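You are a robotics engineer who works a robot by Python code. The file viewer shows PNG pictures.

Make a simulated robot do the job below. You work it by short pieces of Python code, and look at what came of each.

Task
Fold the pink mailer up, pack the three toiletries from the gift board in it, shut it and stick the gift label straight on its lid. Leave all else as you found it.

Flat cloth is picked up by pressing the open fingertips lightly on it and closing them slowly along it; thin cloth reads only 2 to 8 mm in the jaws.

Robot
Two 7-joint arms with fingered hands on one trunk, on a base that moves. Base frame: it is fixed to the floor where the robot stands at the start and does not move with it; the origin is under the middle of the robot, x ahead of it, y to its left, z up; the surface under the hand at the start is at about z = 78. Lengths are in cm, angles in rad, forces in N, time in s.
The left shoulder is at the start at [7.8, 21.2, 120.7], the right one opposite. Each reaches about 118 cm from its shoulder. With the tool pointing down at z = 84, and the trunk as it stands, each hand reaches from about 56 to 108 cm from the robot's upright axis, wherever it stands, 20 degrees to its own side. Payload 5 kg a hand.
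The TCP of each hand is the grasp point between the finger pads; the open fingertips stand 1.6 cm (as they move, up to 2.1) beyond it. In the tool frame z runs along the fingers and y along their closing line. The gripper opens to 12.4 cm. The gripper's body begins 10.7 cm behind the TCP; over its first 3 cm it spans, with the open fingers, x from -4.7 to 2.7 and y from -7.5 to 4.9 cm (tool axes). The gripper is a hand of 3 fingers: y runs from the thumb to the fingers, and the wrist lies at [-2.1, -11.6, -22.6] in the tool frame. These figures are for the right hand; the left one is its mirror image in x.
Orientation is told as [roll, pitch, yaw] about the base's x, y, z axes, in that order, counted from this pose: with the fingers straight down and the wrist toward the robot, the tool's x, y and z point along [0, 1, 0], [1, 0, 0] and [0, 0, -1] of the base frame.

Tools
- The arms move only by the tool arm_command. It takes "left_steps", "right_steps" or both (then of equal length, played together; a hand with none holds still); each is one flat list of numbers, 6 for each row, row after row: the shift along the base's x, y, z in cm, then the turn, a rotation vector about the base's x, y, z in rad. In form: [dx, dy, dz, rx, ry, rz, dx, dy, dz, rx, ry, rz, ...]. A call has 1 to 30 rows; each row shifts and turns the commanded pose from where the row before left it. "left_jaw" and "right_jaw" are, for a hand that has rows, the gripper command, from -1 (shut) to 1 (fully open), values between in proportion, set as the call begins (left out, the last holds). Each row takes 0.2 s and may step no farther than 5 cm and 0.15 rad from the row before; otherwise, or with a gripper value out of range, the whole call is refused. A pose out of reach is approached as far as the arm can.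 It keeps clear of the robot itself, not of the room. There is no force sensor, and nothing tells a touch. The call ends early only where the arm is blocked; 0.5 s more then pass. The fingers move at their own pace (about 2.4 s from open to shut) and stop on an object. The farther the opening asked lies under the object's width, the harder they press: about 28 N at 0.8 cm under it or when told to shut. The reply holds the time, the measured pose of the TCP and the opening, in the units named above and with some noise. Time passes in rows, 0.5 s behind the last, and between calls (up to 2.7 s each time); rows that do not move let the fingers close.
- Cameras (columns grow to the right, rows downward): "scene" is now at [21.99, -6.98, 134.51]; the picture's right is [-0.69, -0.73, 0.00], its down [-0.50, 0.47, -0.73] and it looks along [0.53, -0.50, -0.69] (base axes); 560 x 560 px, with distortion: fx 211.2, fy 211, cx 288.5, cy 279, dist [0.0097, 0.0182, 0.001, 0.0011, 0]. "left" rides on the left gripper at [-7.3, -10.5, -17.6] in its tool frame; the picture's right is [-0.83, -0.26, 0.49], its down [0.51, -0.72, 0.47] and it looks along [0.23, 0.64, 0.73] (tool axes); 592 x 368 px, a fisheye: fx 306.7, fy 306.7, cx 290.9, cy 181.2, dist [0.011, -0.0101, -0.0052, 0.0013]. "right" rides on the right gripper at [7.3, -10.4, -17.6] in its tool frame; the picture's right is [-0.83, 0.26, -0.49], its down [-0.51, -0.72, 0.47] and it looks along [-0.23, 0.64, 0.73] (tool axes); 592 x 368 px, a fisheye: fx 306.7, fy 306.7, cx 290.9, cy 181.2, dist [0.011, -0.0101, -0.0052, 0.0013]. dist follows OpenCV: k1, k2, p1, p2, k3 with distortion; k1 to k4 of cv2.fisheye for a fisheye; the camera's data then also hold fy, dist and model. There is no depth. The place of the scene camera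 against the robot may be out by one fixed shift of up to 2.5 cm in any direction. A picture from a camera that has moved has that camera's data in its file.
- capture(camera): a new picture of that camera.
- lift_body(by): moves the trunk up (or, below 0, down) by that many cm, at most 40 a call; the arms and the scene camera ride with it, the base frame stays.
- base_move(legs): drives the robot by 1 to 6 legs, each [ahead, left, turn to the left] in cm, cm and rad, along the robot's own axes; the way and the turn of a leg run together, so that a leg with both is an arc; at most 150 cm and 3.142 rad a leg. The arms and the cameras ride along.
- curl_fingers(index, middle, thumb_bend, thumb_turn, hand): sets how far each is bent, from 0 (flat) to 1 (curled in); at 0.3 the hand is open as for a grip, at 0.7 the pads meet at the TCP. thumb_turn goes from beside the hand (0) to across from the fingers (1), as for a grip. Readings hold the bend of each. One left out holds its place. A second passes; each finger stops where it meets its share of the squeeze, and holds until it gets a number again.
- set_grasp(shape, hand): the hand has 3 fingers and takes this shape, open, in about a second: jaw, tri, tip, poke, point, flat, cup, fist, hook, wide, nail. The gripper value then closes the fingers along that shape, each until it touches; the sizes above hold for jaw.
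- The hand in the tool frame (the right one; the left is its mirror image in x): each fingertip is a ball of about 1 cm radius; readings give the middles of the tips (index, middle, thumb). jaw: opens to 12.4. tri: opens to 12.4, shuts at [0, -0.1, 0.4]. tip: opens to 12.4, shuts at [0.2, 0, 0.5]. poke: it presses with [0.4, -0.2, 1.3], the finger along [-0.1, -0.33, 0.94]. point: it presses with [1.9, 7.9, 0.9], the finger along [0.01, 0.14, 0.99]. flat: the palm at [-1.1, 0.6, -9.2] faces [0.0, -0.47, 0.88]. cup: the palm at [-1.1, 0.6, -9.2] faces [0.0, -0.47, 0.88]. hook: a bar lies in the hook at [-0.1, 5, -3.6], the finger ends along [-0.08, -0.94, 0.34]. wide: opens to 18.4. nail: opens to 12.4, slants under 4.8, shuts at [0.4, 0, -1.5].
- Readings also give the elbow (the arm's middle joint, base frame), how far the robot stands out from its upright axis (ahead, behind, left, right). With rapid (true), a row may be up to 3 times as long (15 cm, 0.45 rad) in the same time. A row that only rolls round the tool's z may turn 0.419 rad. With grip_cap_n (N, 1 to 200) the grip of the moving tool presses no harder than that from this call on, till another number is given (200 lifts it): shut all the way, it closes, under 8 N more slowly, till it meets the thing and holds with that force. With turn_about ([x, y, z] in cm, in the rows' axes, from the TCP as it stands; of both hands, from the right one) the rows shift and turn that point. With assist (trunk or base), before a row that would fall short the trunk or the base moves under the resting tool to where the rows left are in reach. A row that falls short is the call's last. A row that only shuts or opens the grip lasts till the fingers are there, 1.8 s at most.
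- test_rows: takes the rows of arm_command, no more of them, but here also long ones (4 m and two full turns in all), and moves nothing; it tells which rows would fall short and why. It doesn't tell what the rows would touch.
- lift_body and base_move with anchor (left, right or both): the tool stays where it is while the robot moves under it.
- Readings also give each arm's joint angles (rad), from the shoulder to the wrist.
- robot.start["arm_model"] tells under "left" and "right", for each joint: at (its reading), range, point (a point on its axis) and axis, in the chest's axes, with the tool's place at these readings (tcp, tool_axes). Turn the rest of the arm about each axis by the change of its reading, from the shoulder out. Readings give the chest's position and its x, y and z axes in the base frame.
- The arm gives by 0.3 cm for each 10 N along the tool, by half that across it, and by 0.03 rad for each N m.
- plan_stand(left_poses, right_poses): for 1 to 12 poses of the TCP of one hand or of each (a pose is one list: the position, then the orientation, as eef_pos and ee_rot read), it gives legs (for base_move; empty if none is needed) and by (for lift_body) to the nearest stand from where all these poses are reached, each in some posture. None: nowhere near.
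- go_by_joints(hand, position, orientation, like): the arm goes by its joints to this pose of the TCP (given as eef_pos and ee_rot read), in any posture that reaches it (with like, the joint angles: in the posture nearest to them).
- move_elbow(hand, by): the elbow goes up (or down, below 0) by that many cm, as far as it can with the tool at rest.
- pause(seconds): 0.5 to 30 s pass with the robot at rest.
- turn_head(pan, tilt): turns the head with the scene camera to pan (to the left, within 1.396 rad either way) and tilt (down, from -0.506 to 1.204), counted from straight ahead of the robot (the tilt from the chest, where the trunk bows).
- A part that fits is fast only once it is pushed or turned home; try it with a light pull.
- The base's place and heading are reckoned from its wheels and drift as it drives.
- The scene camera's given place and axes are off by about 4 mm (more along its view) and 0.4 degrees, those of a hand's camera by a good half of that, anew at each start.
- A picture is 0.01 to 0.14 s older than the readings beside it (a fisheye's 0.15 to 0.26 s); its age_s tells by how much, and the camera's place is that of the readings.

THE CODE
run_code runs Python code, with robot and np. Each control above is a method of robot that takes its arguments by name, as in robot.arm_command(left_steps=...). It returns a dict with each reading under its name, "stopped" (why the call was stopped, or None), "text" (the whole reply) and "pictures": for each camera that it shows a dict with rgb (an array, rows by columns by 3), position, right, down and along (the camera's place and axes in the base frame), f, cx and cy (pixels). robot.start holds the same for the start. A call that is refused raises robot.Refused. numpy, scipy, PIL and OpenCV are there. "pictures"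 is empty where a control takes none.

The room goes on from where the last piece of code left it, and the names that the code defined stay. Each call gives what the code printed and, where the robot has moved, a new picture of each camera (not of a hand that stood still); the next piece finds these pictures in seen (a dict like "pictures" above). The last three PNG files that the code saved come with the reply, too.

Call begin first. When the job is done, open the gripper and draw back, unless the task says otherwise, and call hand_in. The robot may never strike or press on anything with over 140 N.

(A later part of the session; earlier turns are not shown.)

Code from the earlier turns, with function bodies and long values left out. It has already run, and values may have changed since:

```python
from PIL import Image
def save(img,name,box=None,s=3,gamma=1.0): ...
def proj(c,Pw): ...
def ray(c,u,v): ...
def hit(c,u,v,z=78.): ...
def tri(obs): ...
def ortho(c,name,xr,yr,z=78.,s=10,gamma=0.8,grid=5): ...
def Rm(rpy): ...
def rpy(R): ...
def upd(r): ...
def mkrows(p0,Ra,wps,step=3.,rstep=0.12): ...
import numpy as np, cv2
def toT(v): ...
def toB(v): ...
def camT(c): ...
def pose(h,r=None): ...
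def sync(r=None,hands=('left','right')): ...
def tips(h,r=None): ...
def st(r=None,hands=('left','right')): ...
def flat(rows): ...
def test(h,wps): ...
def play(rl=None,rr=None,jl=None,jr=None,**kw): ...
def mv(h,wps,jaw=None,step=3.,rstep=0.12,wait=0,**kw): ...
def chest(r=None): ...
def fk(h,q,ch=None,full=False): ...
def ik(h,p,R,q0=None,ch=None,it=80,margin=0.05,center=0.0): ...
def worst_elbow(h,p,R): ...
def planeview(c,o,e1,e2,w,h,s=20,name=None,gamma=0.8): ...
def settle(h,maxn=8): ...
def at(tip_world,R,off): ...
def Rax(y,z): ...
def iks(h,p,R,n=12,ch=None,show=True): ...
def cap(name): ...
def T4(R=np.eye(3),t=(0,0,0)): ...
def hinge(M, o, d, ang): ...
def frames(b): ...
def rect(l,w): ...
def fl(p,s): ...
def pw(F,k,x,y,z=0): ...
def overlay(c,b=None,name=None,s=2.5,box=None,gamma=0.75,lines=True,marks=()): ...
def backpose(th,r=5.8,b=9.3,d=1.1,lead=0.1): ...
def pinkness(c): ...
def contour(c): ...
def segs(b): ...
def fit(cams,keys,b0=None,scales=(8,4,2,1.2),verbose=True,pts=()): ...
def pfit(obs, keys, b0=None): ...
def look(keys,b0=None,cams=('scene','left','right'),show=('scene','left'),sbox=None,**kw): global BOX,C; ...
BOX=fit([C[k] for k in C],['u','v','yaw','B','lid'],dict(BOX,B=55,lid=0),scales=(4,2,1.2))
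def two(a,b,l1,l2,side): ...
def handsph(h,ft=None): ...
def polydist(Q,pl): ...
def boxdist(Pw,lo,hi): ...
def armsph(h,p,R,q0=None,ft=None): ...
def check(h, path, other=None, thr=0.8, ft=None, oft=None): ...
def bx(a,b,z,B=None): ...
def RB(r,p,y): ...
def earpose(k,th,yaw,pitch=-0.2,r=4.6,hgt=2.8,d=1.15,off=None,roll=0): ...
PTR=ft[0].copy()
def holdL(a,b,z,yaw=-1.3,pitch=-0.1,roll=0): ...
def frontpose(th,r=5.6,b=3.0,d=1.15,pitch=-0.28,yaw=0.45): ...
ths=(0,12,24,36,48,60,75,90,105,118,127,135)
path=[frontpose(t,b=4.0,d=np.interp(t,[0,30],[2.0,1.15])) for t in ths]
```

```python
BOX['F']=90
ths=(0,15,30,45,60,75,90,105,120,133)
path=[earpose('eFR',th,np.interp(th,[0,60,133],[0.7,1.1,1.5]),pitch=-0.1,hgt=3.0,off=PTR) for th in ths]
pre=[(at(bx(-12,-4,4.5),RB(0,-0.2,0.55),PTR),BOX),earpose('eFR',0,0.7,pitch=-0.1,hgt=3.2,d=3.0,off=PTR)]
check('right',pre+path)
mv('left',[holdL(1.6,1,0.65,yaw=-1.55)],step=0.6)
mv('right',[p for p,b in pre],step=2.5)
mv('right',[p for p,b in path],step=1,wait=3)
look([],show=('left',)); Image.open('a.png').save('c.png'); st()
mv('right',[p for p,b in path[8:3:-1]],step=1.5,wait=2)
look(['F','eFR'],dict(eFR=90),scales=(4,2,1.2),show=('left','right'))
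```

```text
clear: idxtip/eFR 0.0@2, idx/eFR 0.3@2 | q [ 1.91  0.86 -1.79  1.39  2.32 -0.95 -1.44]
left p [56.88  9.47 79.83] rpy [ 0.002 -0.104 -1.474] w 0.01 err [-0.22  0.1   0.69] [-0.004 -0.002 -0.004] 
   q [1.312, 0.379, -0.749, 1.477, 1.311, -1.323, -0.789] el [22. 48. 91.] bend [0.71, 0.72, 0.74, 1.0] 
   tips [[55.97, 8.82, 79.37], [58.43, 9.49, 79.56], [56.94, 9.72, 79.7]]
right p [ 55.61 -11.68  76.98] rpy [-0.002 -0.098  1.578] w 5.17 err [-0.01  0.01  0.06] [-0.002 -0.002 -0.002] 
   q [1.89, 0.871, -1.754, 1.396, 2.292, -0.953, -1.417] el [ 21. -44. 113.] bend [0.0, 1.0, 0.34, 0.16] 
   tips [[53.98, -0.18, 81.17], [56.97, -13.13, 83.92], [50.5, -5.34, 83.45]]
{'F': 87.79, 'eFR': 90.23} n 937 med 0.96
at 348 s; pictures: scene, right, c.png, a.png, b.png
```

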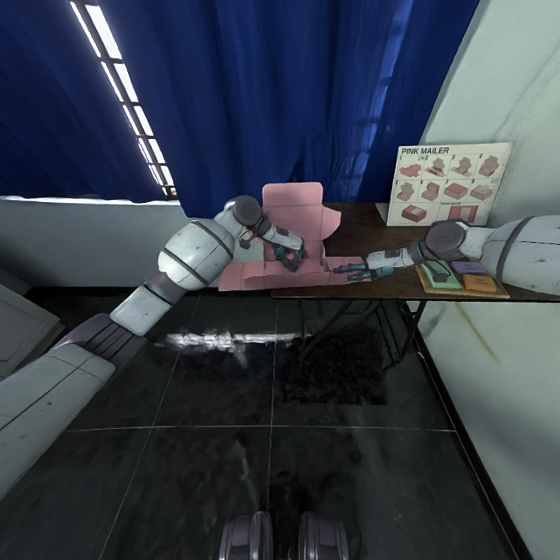

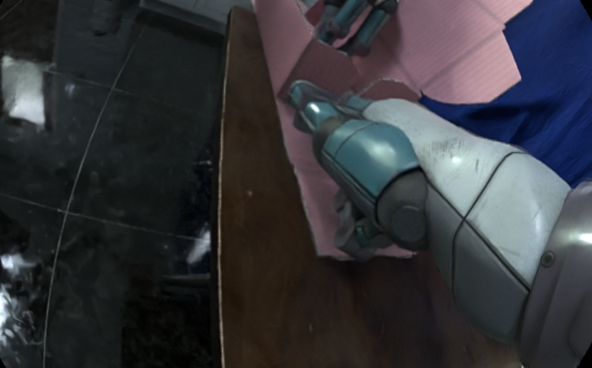

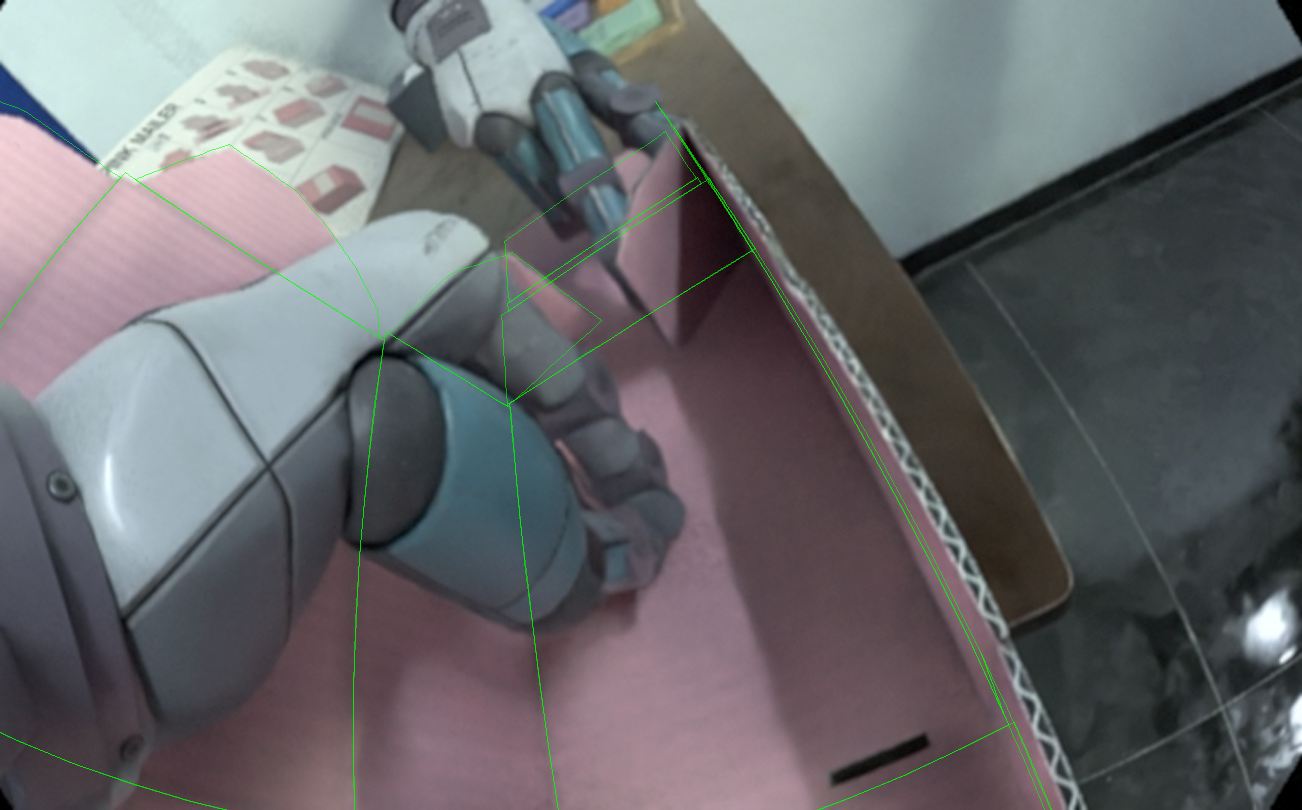

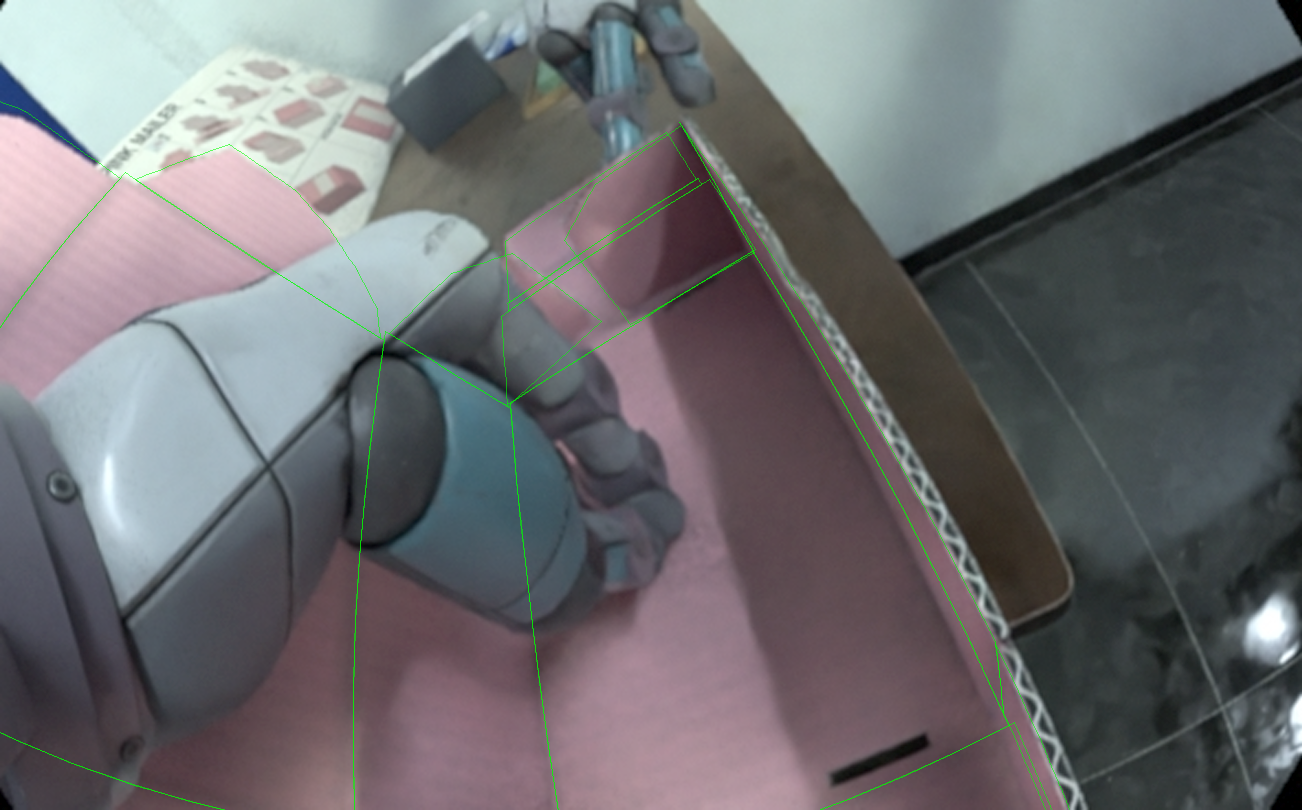

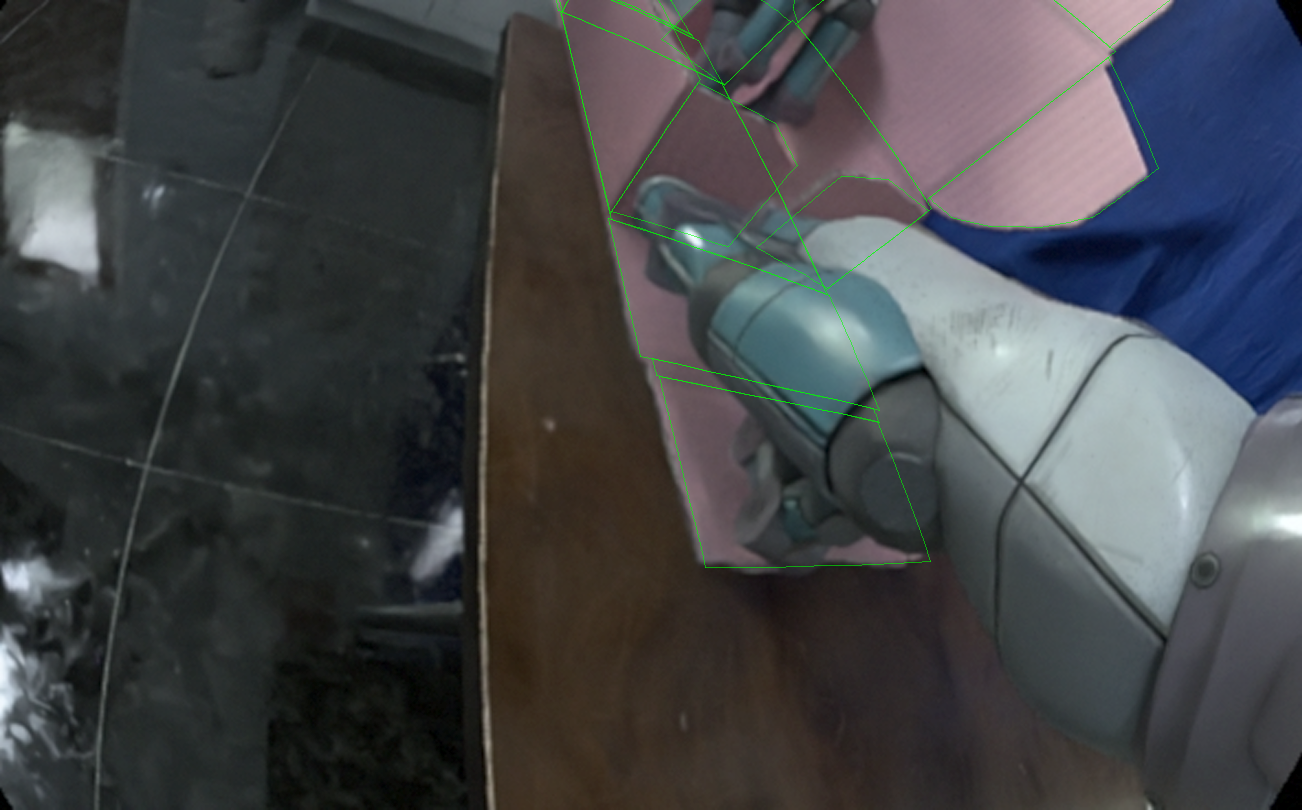

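```python
BOX.update(F=88,eFR=90)
mv('right',[at(bx(-3,-19,5),RB(0,-0.1,1.2),PTR),at(bx(-1,-20,14),RB(0,-0.15,1.35),PTR)],step=2.5)
mv('left',[holdL(1.6,1,2.5,yaw=-1.55)],step=0.7)
mv('left',[holdL(1.0,1,11,yaw=-1.5),holdL(-2,12,15,yaw=-1.3),holdL(-14,30,14,yaw=-1.0)],step=3)
upd(robot.curl_fingers(index=0.3,middle=0.3,hand='right'))
upd(robot.set_grasp(shape='flat',hand='left')); settle('left')
upd(robot.curl_fingers(middle=1.0,hand='left')); settle('left'); ft=settle('left'); print(ft); PTL=ft[0].copy()
ft=settle('right'); print(ft); OFFR=ft[:2].mean(0)
look(['u','v','yaw','F','B'],scales=(3,2,1.2),show=('scene','left'))
def holdR(a,b,z,yaw=1.45,pitch=-0.22,roll=0): return at(bx(a,b,z),RB(roll,pitch,yaw),OFFR)
check('right',[(holdR(1,-12,13),BOX),(holdR(1,-3.5,12),BOX),(holdR(1,-3.5,6),BOX),(holdR(1,-3.5,1.2),BOX)],thr=1.5)
```

```text
[[-1.57 11.9  -3.12]
 [ 1.39 -0.86 -6.99]
 [-5.17  6.91 -5.81]]
[[ 0.88  7.03  0.3 ]
 [-1.55  7.1   0.48]
 [ 5.06  6.98 -5.83]]
{'u': 55.79, 'v': 8.17, 'yaw': 0.079, 'F': 85.64, 'B': 80.03} n 1015 med 0.51
  clear: midtip/base 0.0@3, idxtip/base 0.2@3, thb/eFR 0.2@3, midtip/table 0.2@3, idxtip/table 0.4@3, mid/base 1.3@3, idx/base 1.3@3, thb/F 1.4@3, mid/table 1.5@3 | q [ 1.85  0.8  -1.7   1.43  2.34 -0.84 -1.36]
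at 369 s; pictures: scene, right, left, a.png, b.png
```

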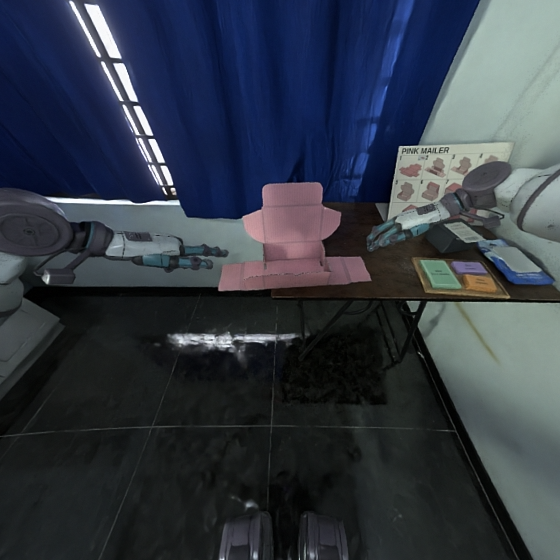

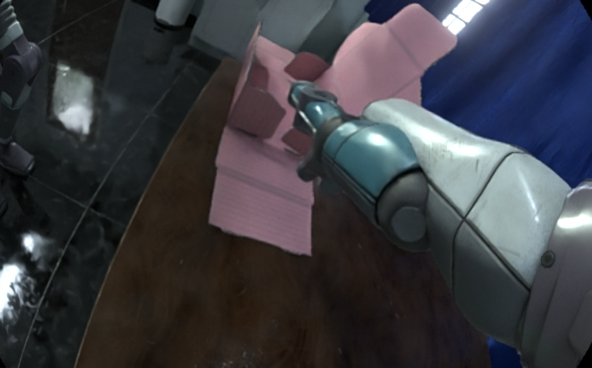

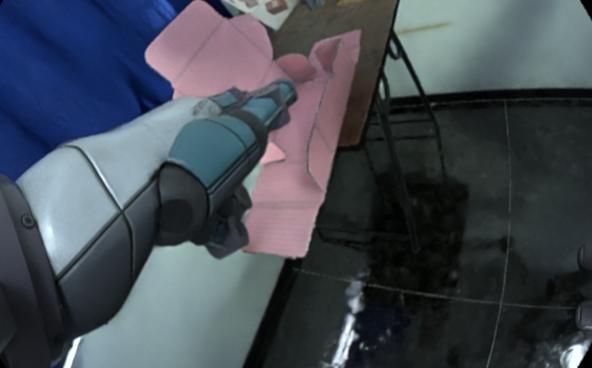

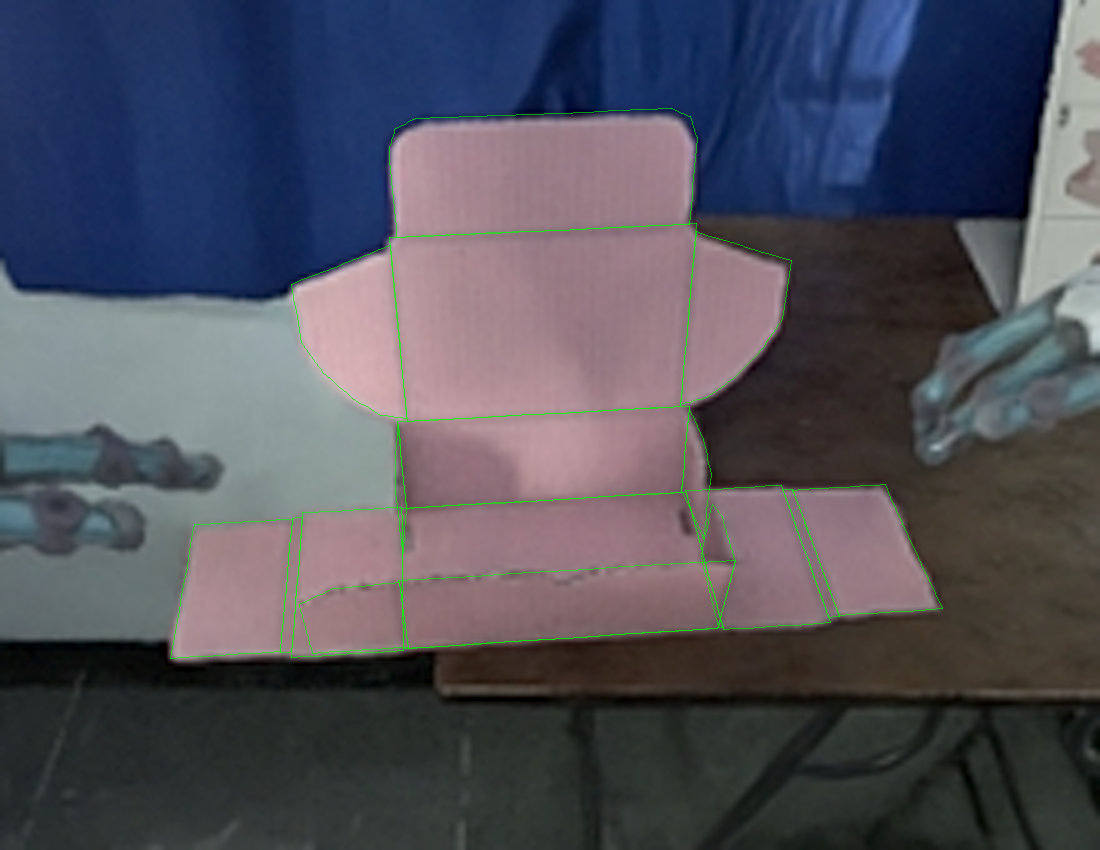

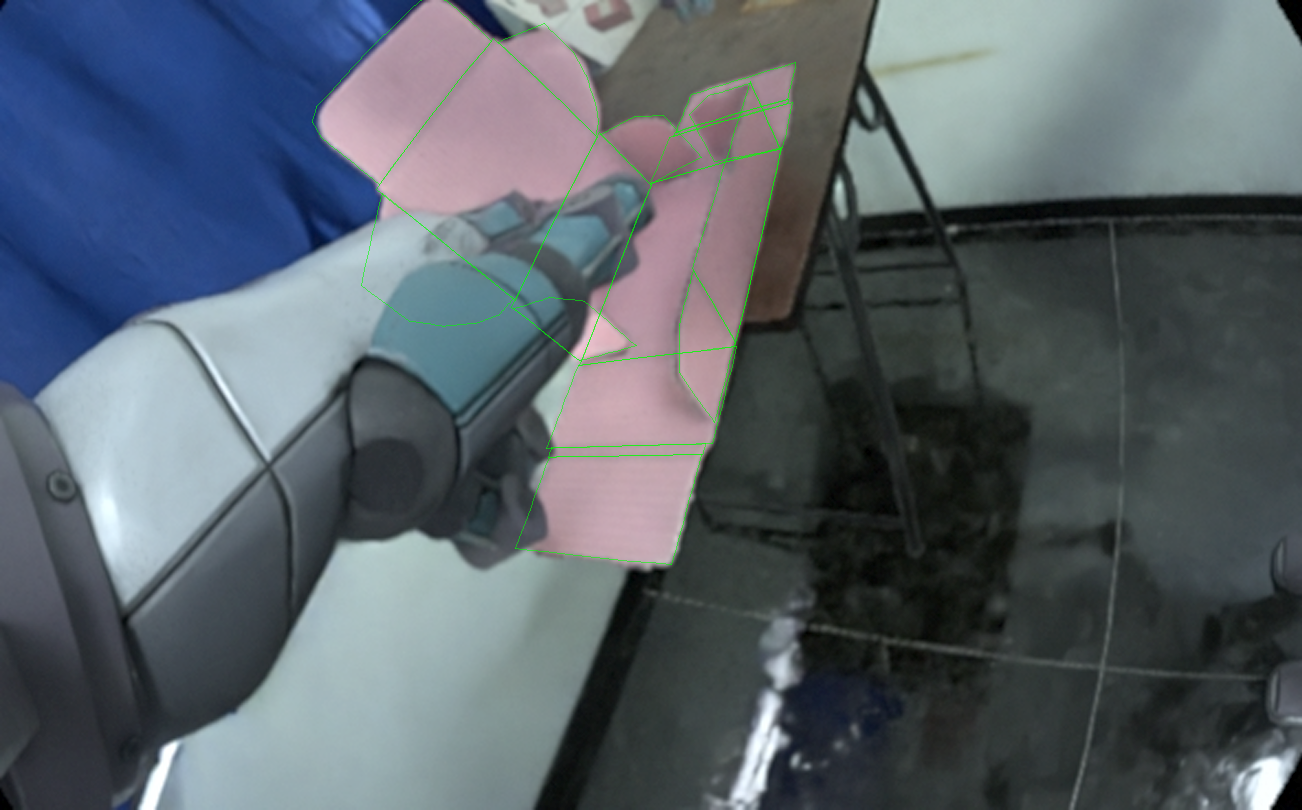

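```python
BOX['F']=86.5
hk=dict(pitch=-0.15)
mv('right',[holdR(1.2,-12,13,**hk),holdR(1.2,-3.0,12,**hk),holdR(1.2,-3.0,2.4,**hk)],step=2.5)
mv('right',[holdR(1.2,-3.0,0.2,**hk)],step=0.6,wait=1)
ths=(0,15,30,45,60,75,90,105,120,133)
path=[earpose('eFL',th,np.interp(th,[0,60,133],[-0.8,-1.15,-1.5]),pitch=-0.1,hgt=3.0,off=PTL) for th in ths]
pre=[earpose('eFL',0,-0.8,pitch=-0.1,hgt=5,r=7,d=6.0,off=PTL),earpose('eFL',0,-0.8,pitch=-0.1,hgt=3.2,d=3.0,off=PTL)]
check('left',pre+path)
mv('left',[p for p,b in pre],step=2.5)
mv('left',[p for p,b in path],step=1,wait=3)
look([],show=('right',)); Image.open('a.png').save('c.png'); st()
mv('left',[p for p,b in path[8:3:-1]],step=1.5,wait=2)
look(['u','v','yaw','F','eFL'],dict(eFL=90),scales=(4,2,1.2),show=('scene','right'))
```

```text
clear: idxtip/eFL 0.0@2, idx/eFL 0.3@2 | q [ 1.14  0.67 -0.62  1.62  1.46 -1.31 -0.91]
left p [52.08 27.63 77.28] rpy [ 0.003 -0.102 -1.417] w 5.19 err [-0.12 -0.03  0.22] [-0.002 -0.003  0.004] 
   q [1.124, 0.665, -0.599, 1.63, 1.443, -1.318, -0.906] el [13. 61. 91.] bend [0.01, 1.0, 0.33, 0.11] 
   tips [[52.27, 16.06, 81.51], [53.2, 29.39, 84.15], [47.92, 20.63, 83.75]]
right p [56.69 -1.6  78.58] rpy [-0.013 -0.187  1.531] w 6.01 err [0.09 0.15 0.95] [ 0.036 -0.014 -0.   ] 
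   q [1.871, 0.785, -1.719, 1.442, 2.3, -0.822, -1.311] el [ 23. -41. 112.] bend [0.3, 0.3, 0.34, 0.17] 
   tips [[56.2, 5.58, 79.55], [58.45, 5.57, 79.33], [51.79, 4.38, 85.54]]
{'u': 55.94, 'v': 8.08, 'yaw': 0.075, 'F': 84.63, 'eFL': 90.78} n 1210 med 0.67
at 385 s; pictures: scene, right, left, c.png, a.png, b.png
```

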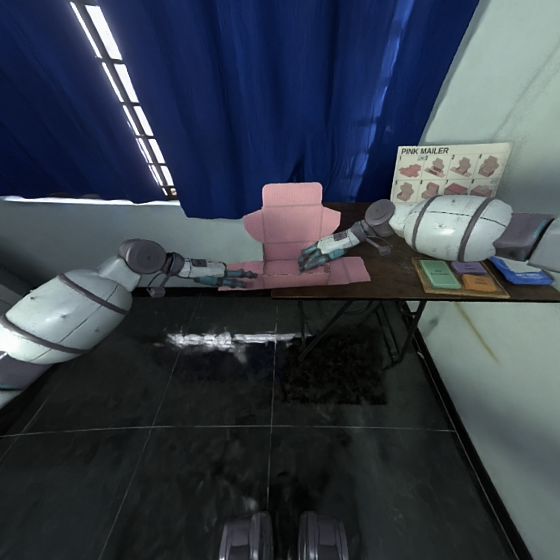

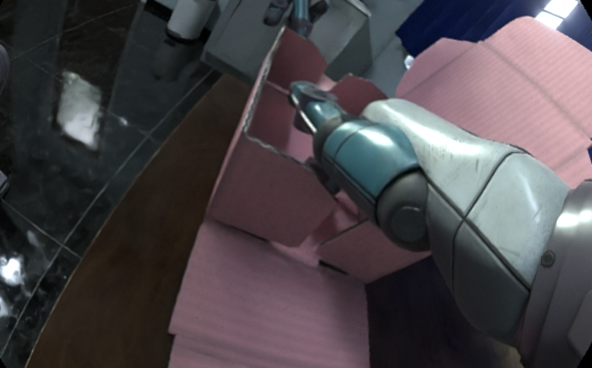

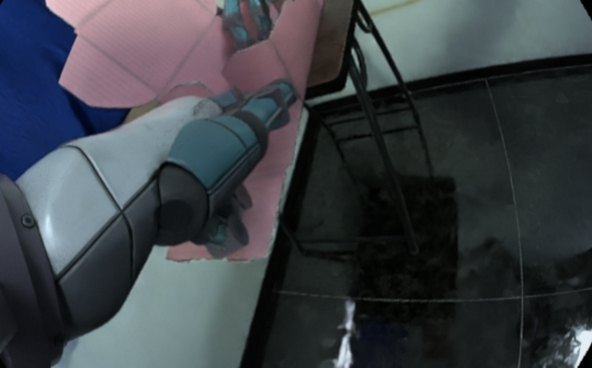

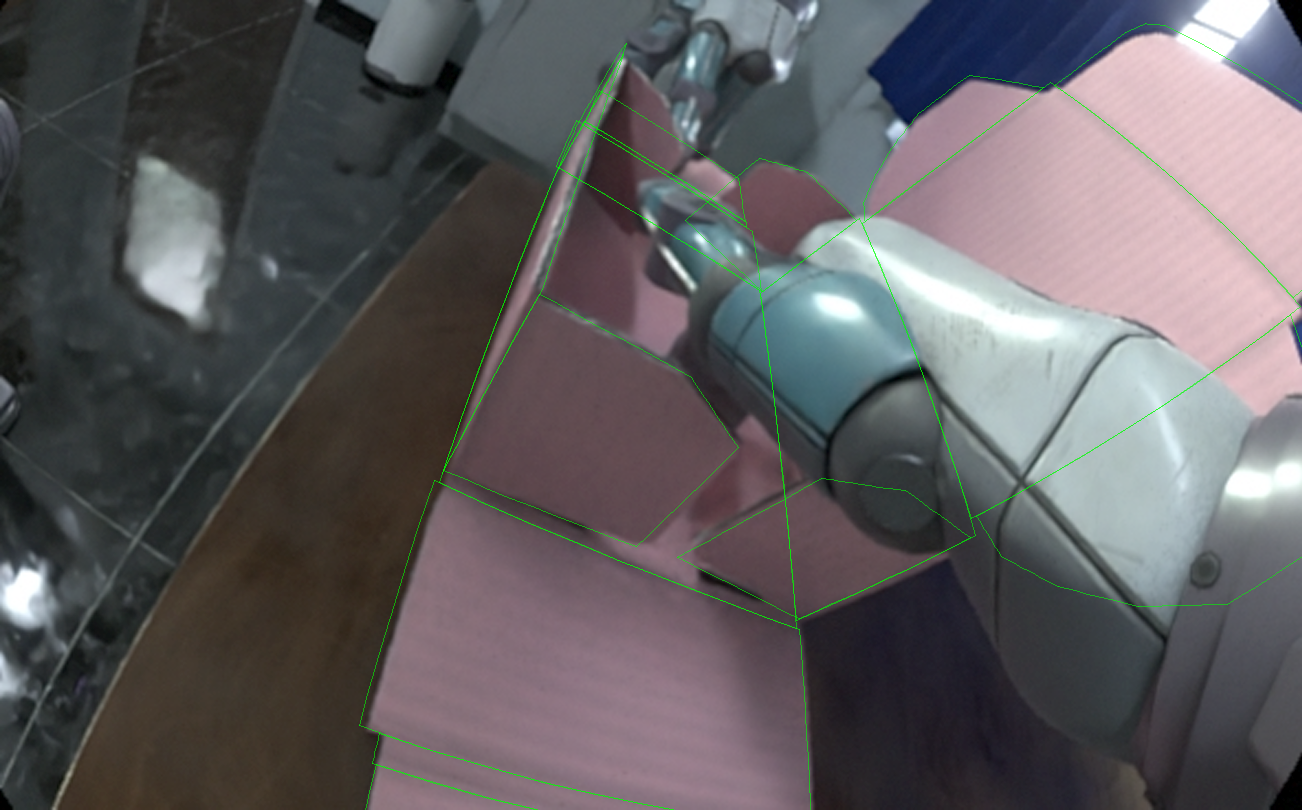

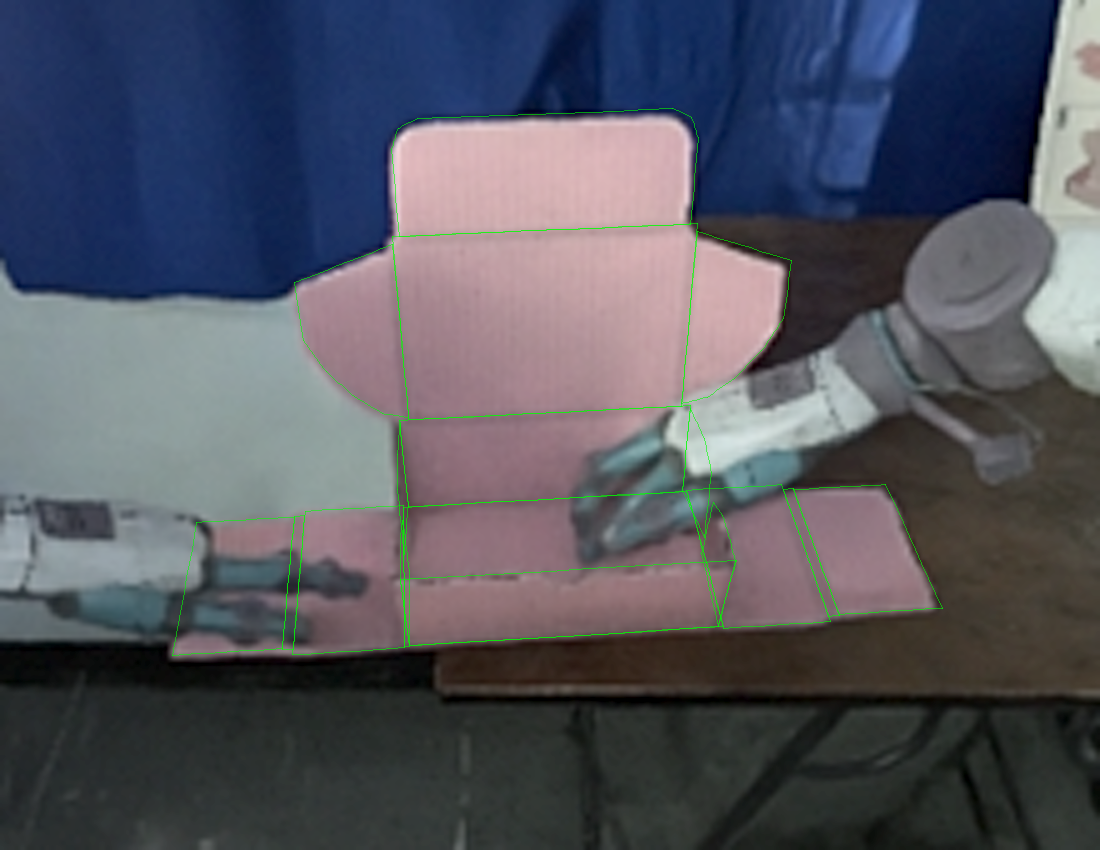

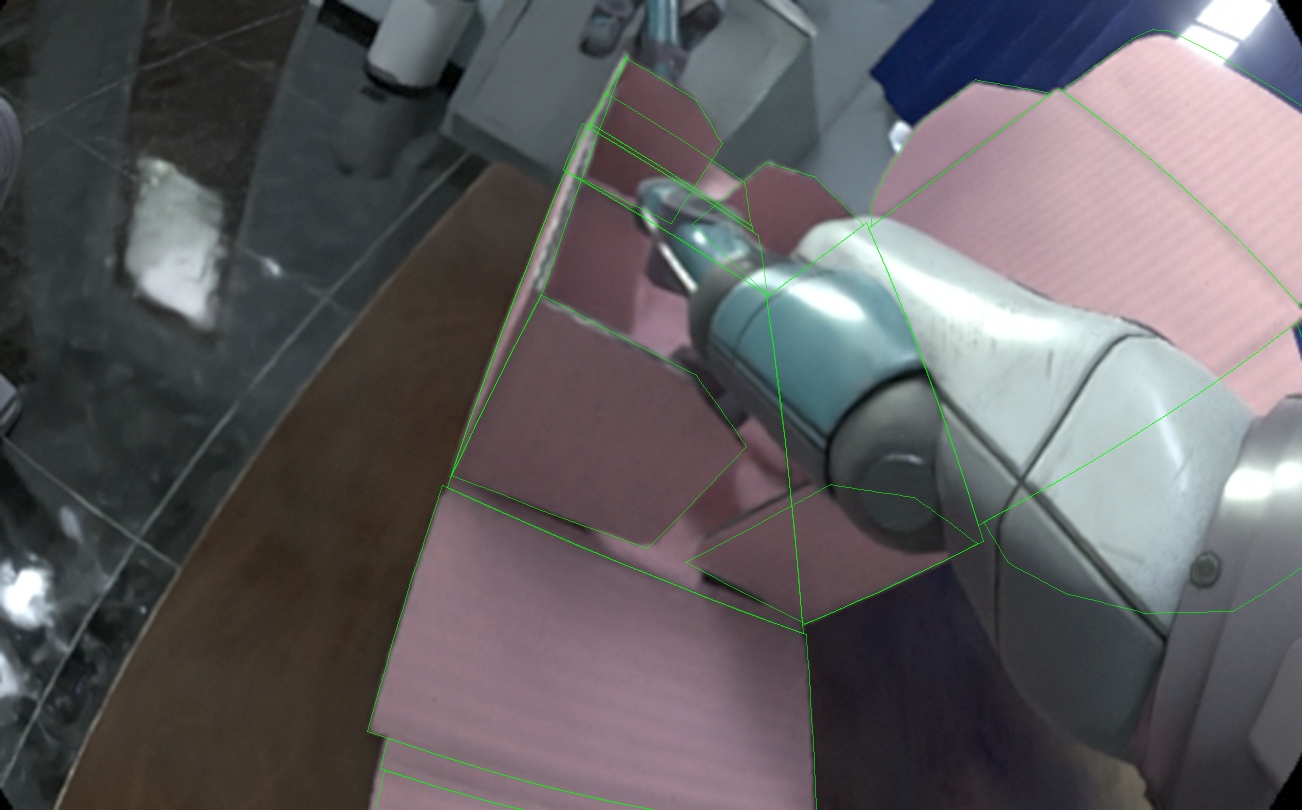

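```python
BOX.update(eFL=90,F=85)
def sidepose(k,s,phi,r=4.8,a=0.0,d=1.2,pitch=-0.3,yaw=1.5,off=None):
    b=dict(BOX,**{'s'+k:s,'r'+k:phi/2,'i'+k:phi/2}); F=frames(b); sg=1 if k=='L' else -1
    return at(pw(F,'i'+k,r,-a*sg,-d),RB(0,pitch,-sg*yaw),off),b
pre=[(at(bx(-2,24,5),RB(0,-0.2,-1.4),PTL),BOX),(at(bx(-1,30,4),RB(0,-0.3,-1.5),PTL),BOX),(at(bx(-1,30,-3.5),RB(0,-0.3,-1.5),PTL),BOX),sidepose('L',0,0,a=-1,d=3.5,off=PTL)]
path=[sidepose('L',s,0,a=-1,d=np.interp(s,[0,30],[2.2,1.2]),off=PTL) for s in (0,10,20,30,45,60,75,90)]+[sidepose('L',90,f,a=-1,off=PTL) for f in (15,30,45,60,75,90,105)]
check('left',pre+path)
mv('left',[p for p,b in pre],step=2.5)
mv('left',[p for p,b in path[:8]],step=1.2,wait=2)
look(['sL','rL'],dict(sL=82,rL=15),scales=(6,3,2,1.2),show=('scene','right','left'))
st()
```

```text
clear: idx/iL -1.0@4, idxtip/iL 0.0@15, thbtip/rL -0.0@18, thbtip/iL -0.0@18, thbtip/sL 0.4@18, thbtip/eFL 0.6@18 | q [ 1.14  0.62 -0.58  1.56  1.6  -1.24 -1.  ]
{'sL': 83.88, 'rL': 19.36} n 1042 med 0.79
left p [54.03 30.55 84.5 ] rpy [ 0.    -0.3   -1.427] w 5.15 err [-0.05  0.06 -0.  ] [ 0.    -0.    -0.002] 
   q [1.141, 0.695, -0.478, 1.585, 1.667, -1.342, -1.005] el [13. 62. 92.] bend [0.01, 1.0, 0.33, 0.11] 
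   tips [[53.96, 20.03, 90.91], [54.99, 33.6, 90.92], [49.62, 24.97, 92.09]]
right p [56.62 -1.49 78.18] rpy [-0.011 -0.182  1.532] w 6.0 err [0.02 0.26 0.55] [ 0.032 -0.012  0.001] 
   q [1.871, 0.784, -1.723, 1.44, 2.297, -0.824, -1.309] el [ 23. -40. 112.] bend [0.3, 0.29, 0.34, 0.17] 
   tips [[56.08, 5.58, 79.09], [58.55, 5.7, 79.2], [51.72, 4.53, 85.12]]
at 394 s; pictures: scene, left, a.png, b.png, c.png
```

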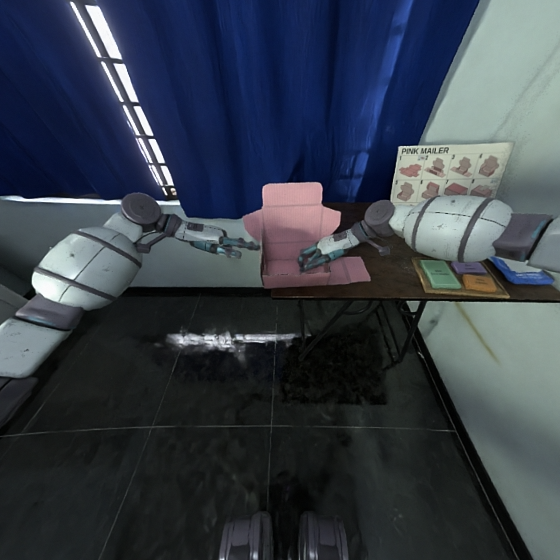

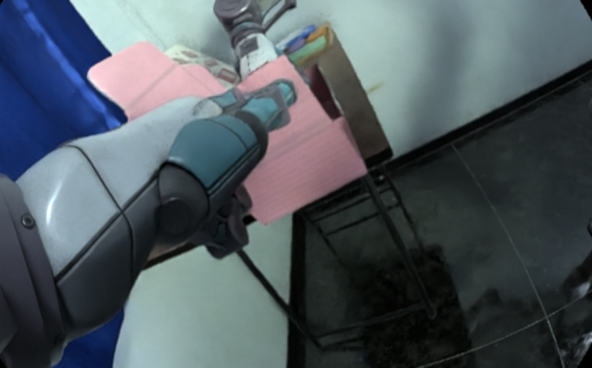

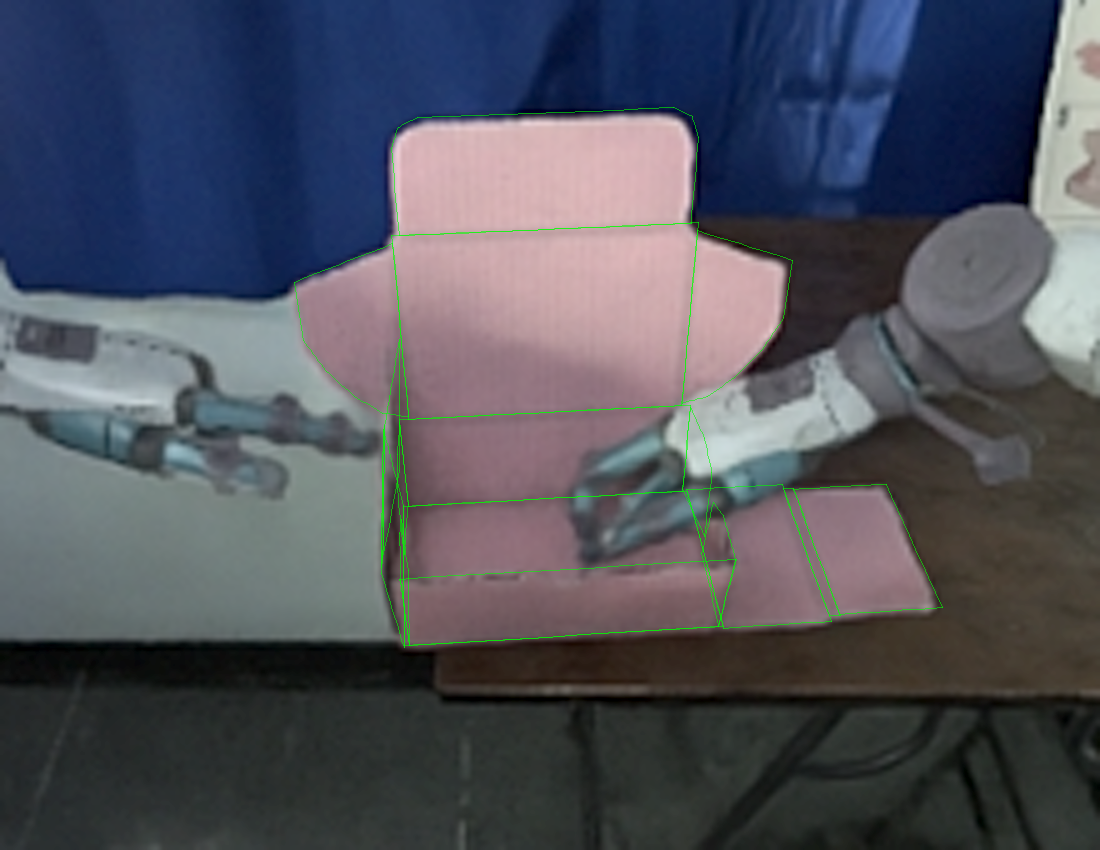

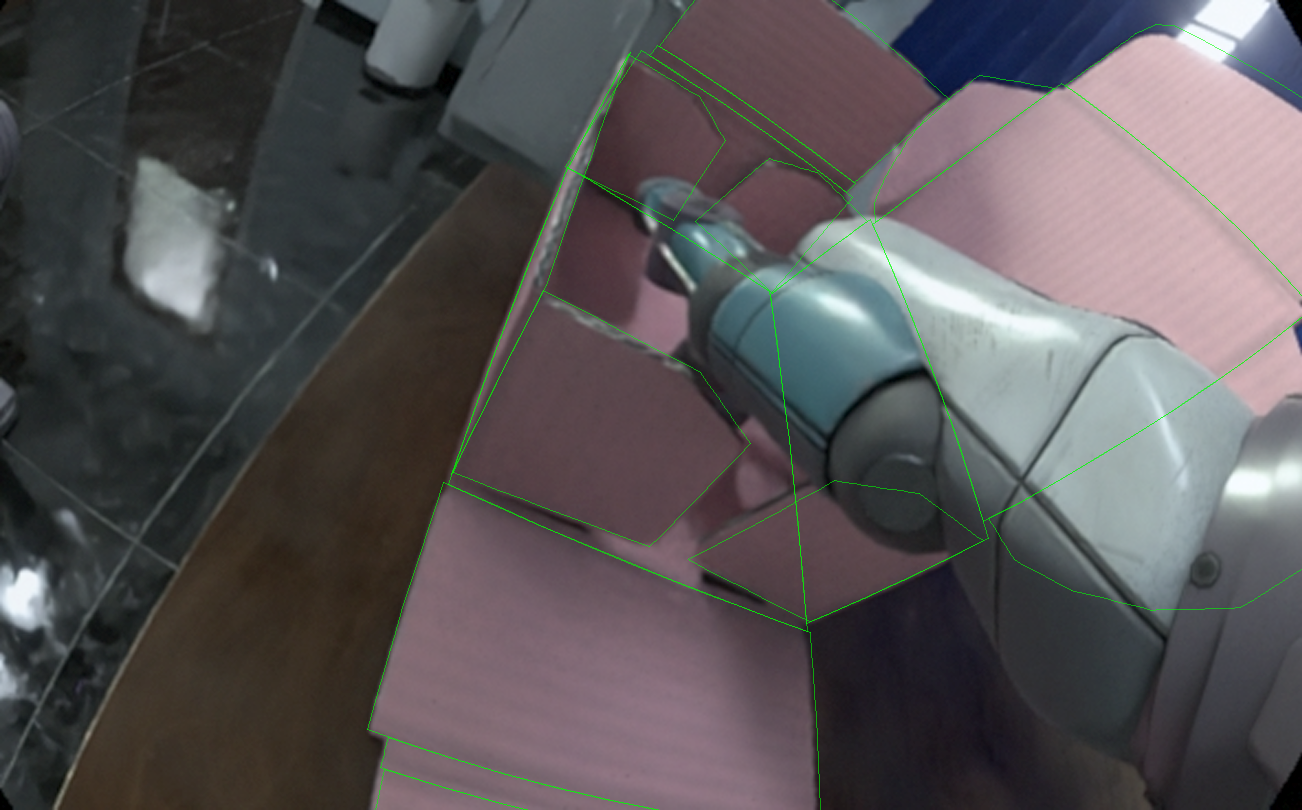

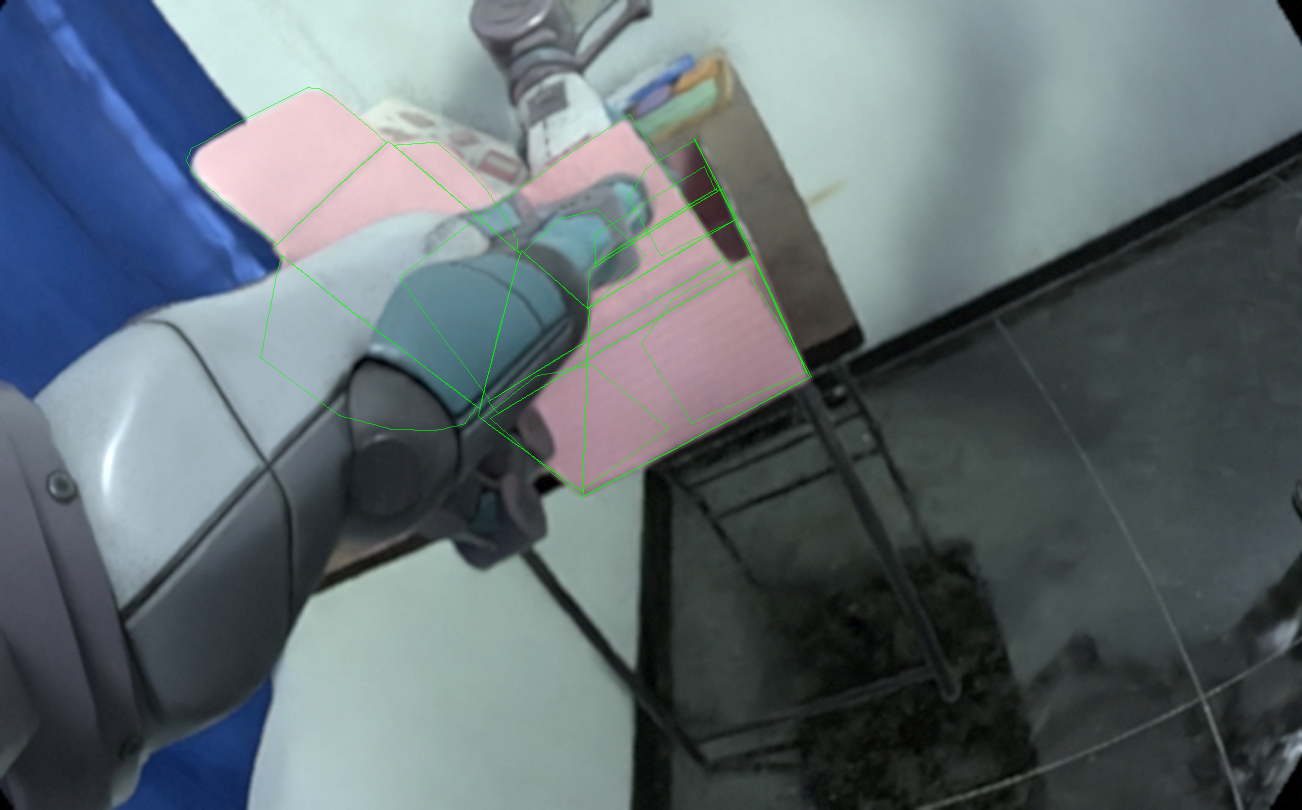

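```python
mv('right',[holdR(1.2,-3.0,0.0,**hk)],step=0.6)
mv('left',[p for p,b in path[8:14]],step=1.0,wait=2)
look(['sL','rL','iL'],dict(sL=90,rL=50,iL=38),scales=(6,3,2,1.2),show=('scene','right','left'))
u,v=proj(C['scene'],bx(0,8,5)); overlay(C['scene'],name='a.png',s=12,box=(int(u)-40,int(v)-35,int(u)+40,int(v)+35),lines=False)
st()
```

```text
{'sL': 89.43, 'rL': 50.18, 'iL': 40.47} n 1098 med 0.83
left p [54.37 23.97 80.91] rpy [ 0.    -0.306 -1.426] w 5.17 err [-0.2  -0.    0.23] [-0.006 -0.001 -0.001] 
   q [1.129, 0.607, -0.534, 1.578, 1.581, -1.274, -0.981] el [14. 58. 90.] bend [0.0, 1.0, 0.33, 0.11] 
   tips [[54.29, 13.48, 87.48], [55.33, 27.07, 87.32], [49.95, 18.44, 88.53]]
right p [56.63 -1.59 78.41] rpy [-0.01  -0.19   1.529] w 6.05 err [-0.07  0.26  0.98] [ 0.04  -0.012  0.002] 
   q [1.866, 0.785, -1.716, 1.44, 2.302, -0.822, -1.312] el [ 23. -41. 112.] bend [0.31, 0.29, 0.34, 0.17] 
   tips [[56.01, 5.5, 79.28], [58.62, 5.58, 79.28], [51.76, 4.39, 85.4]]
at 398 s; pictures: scene, left, b.png, c.png, a.png
```

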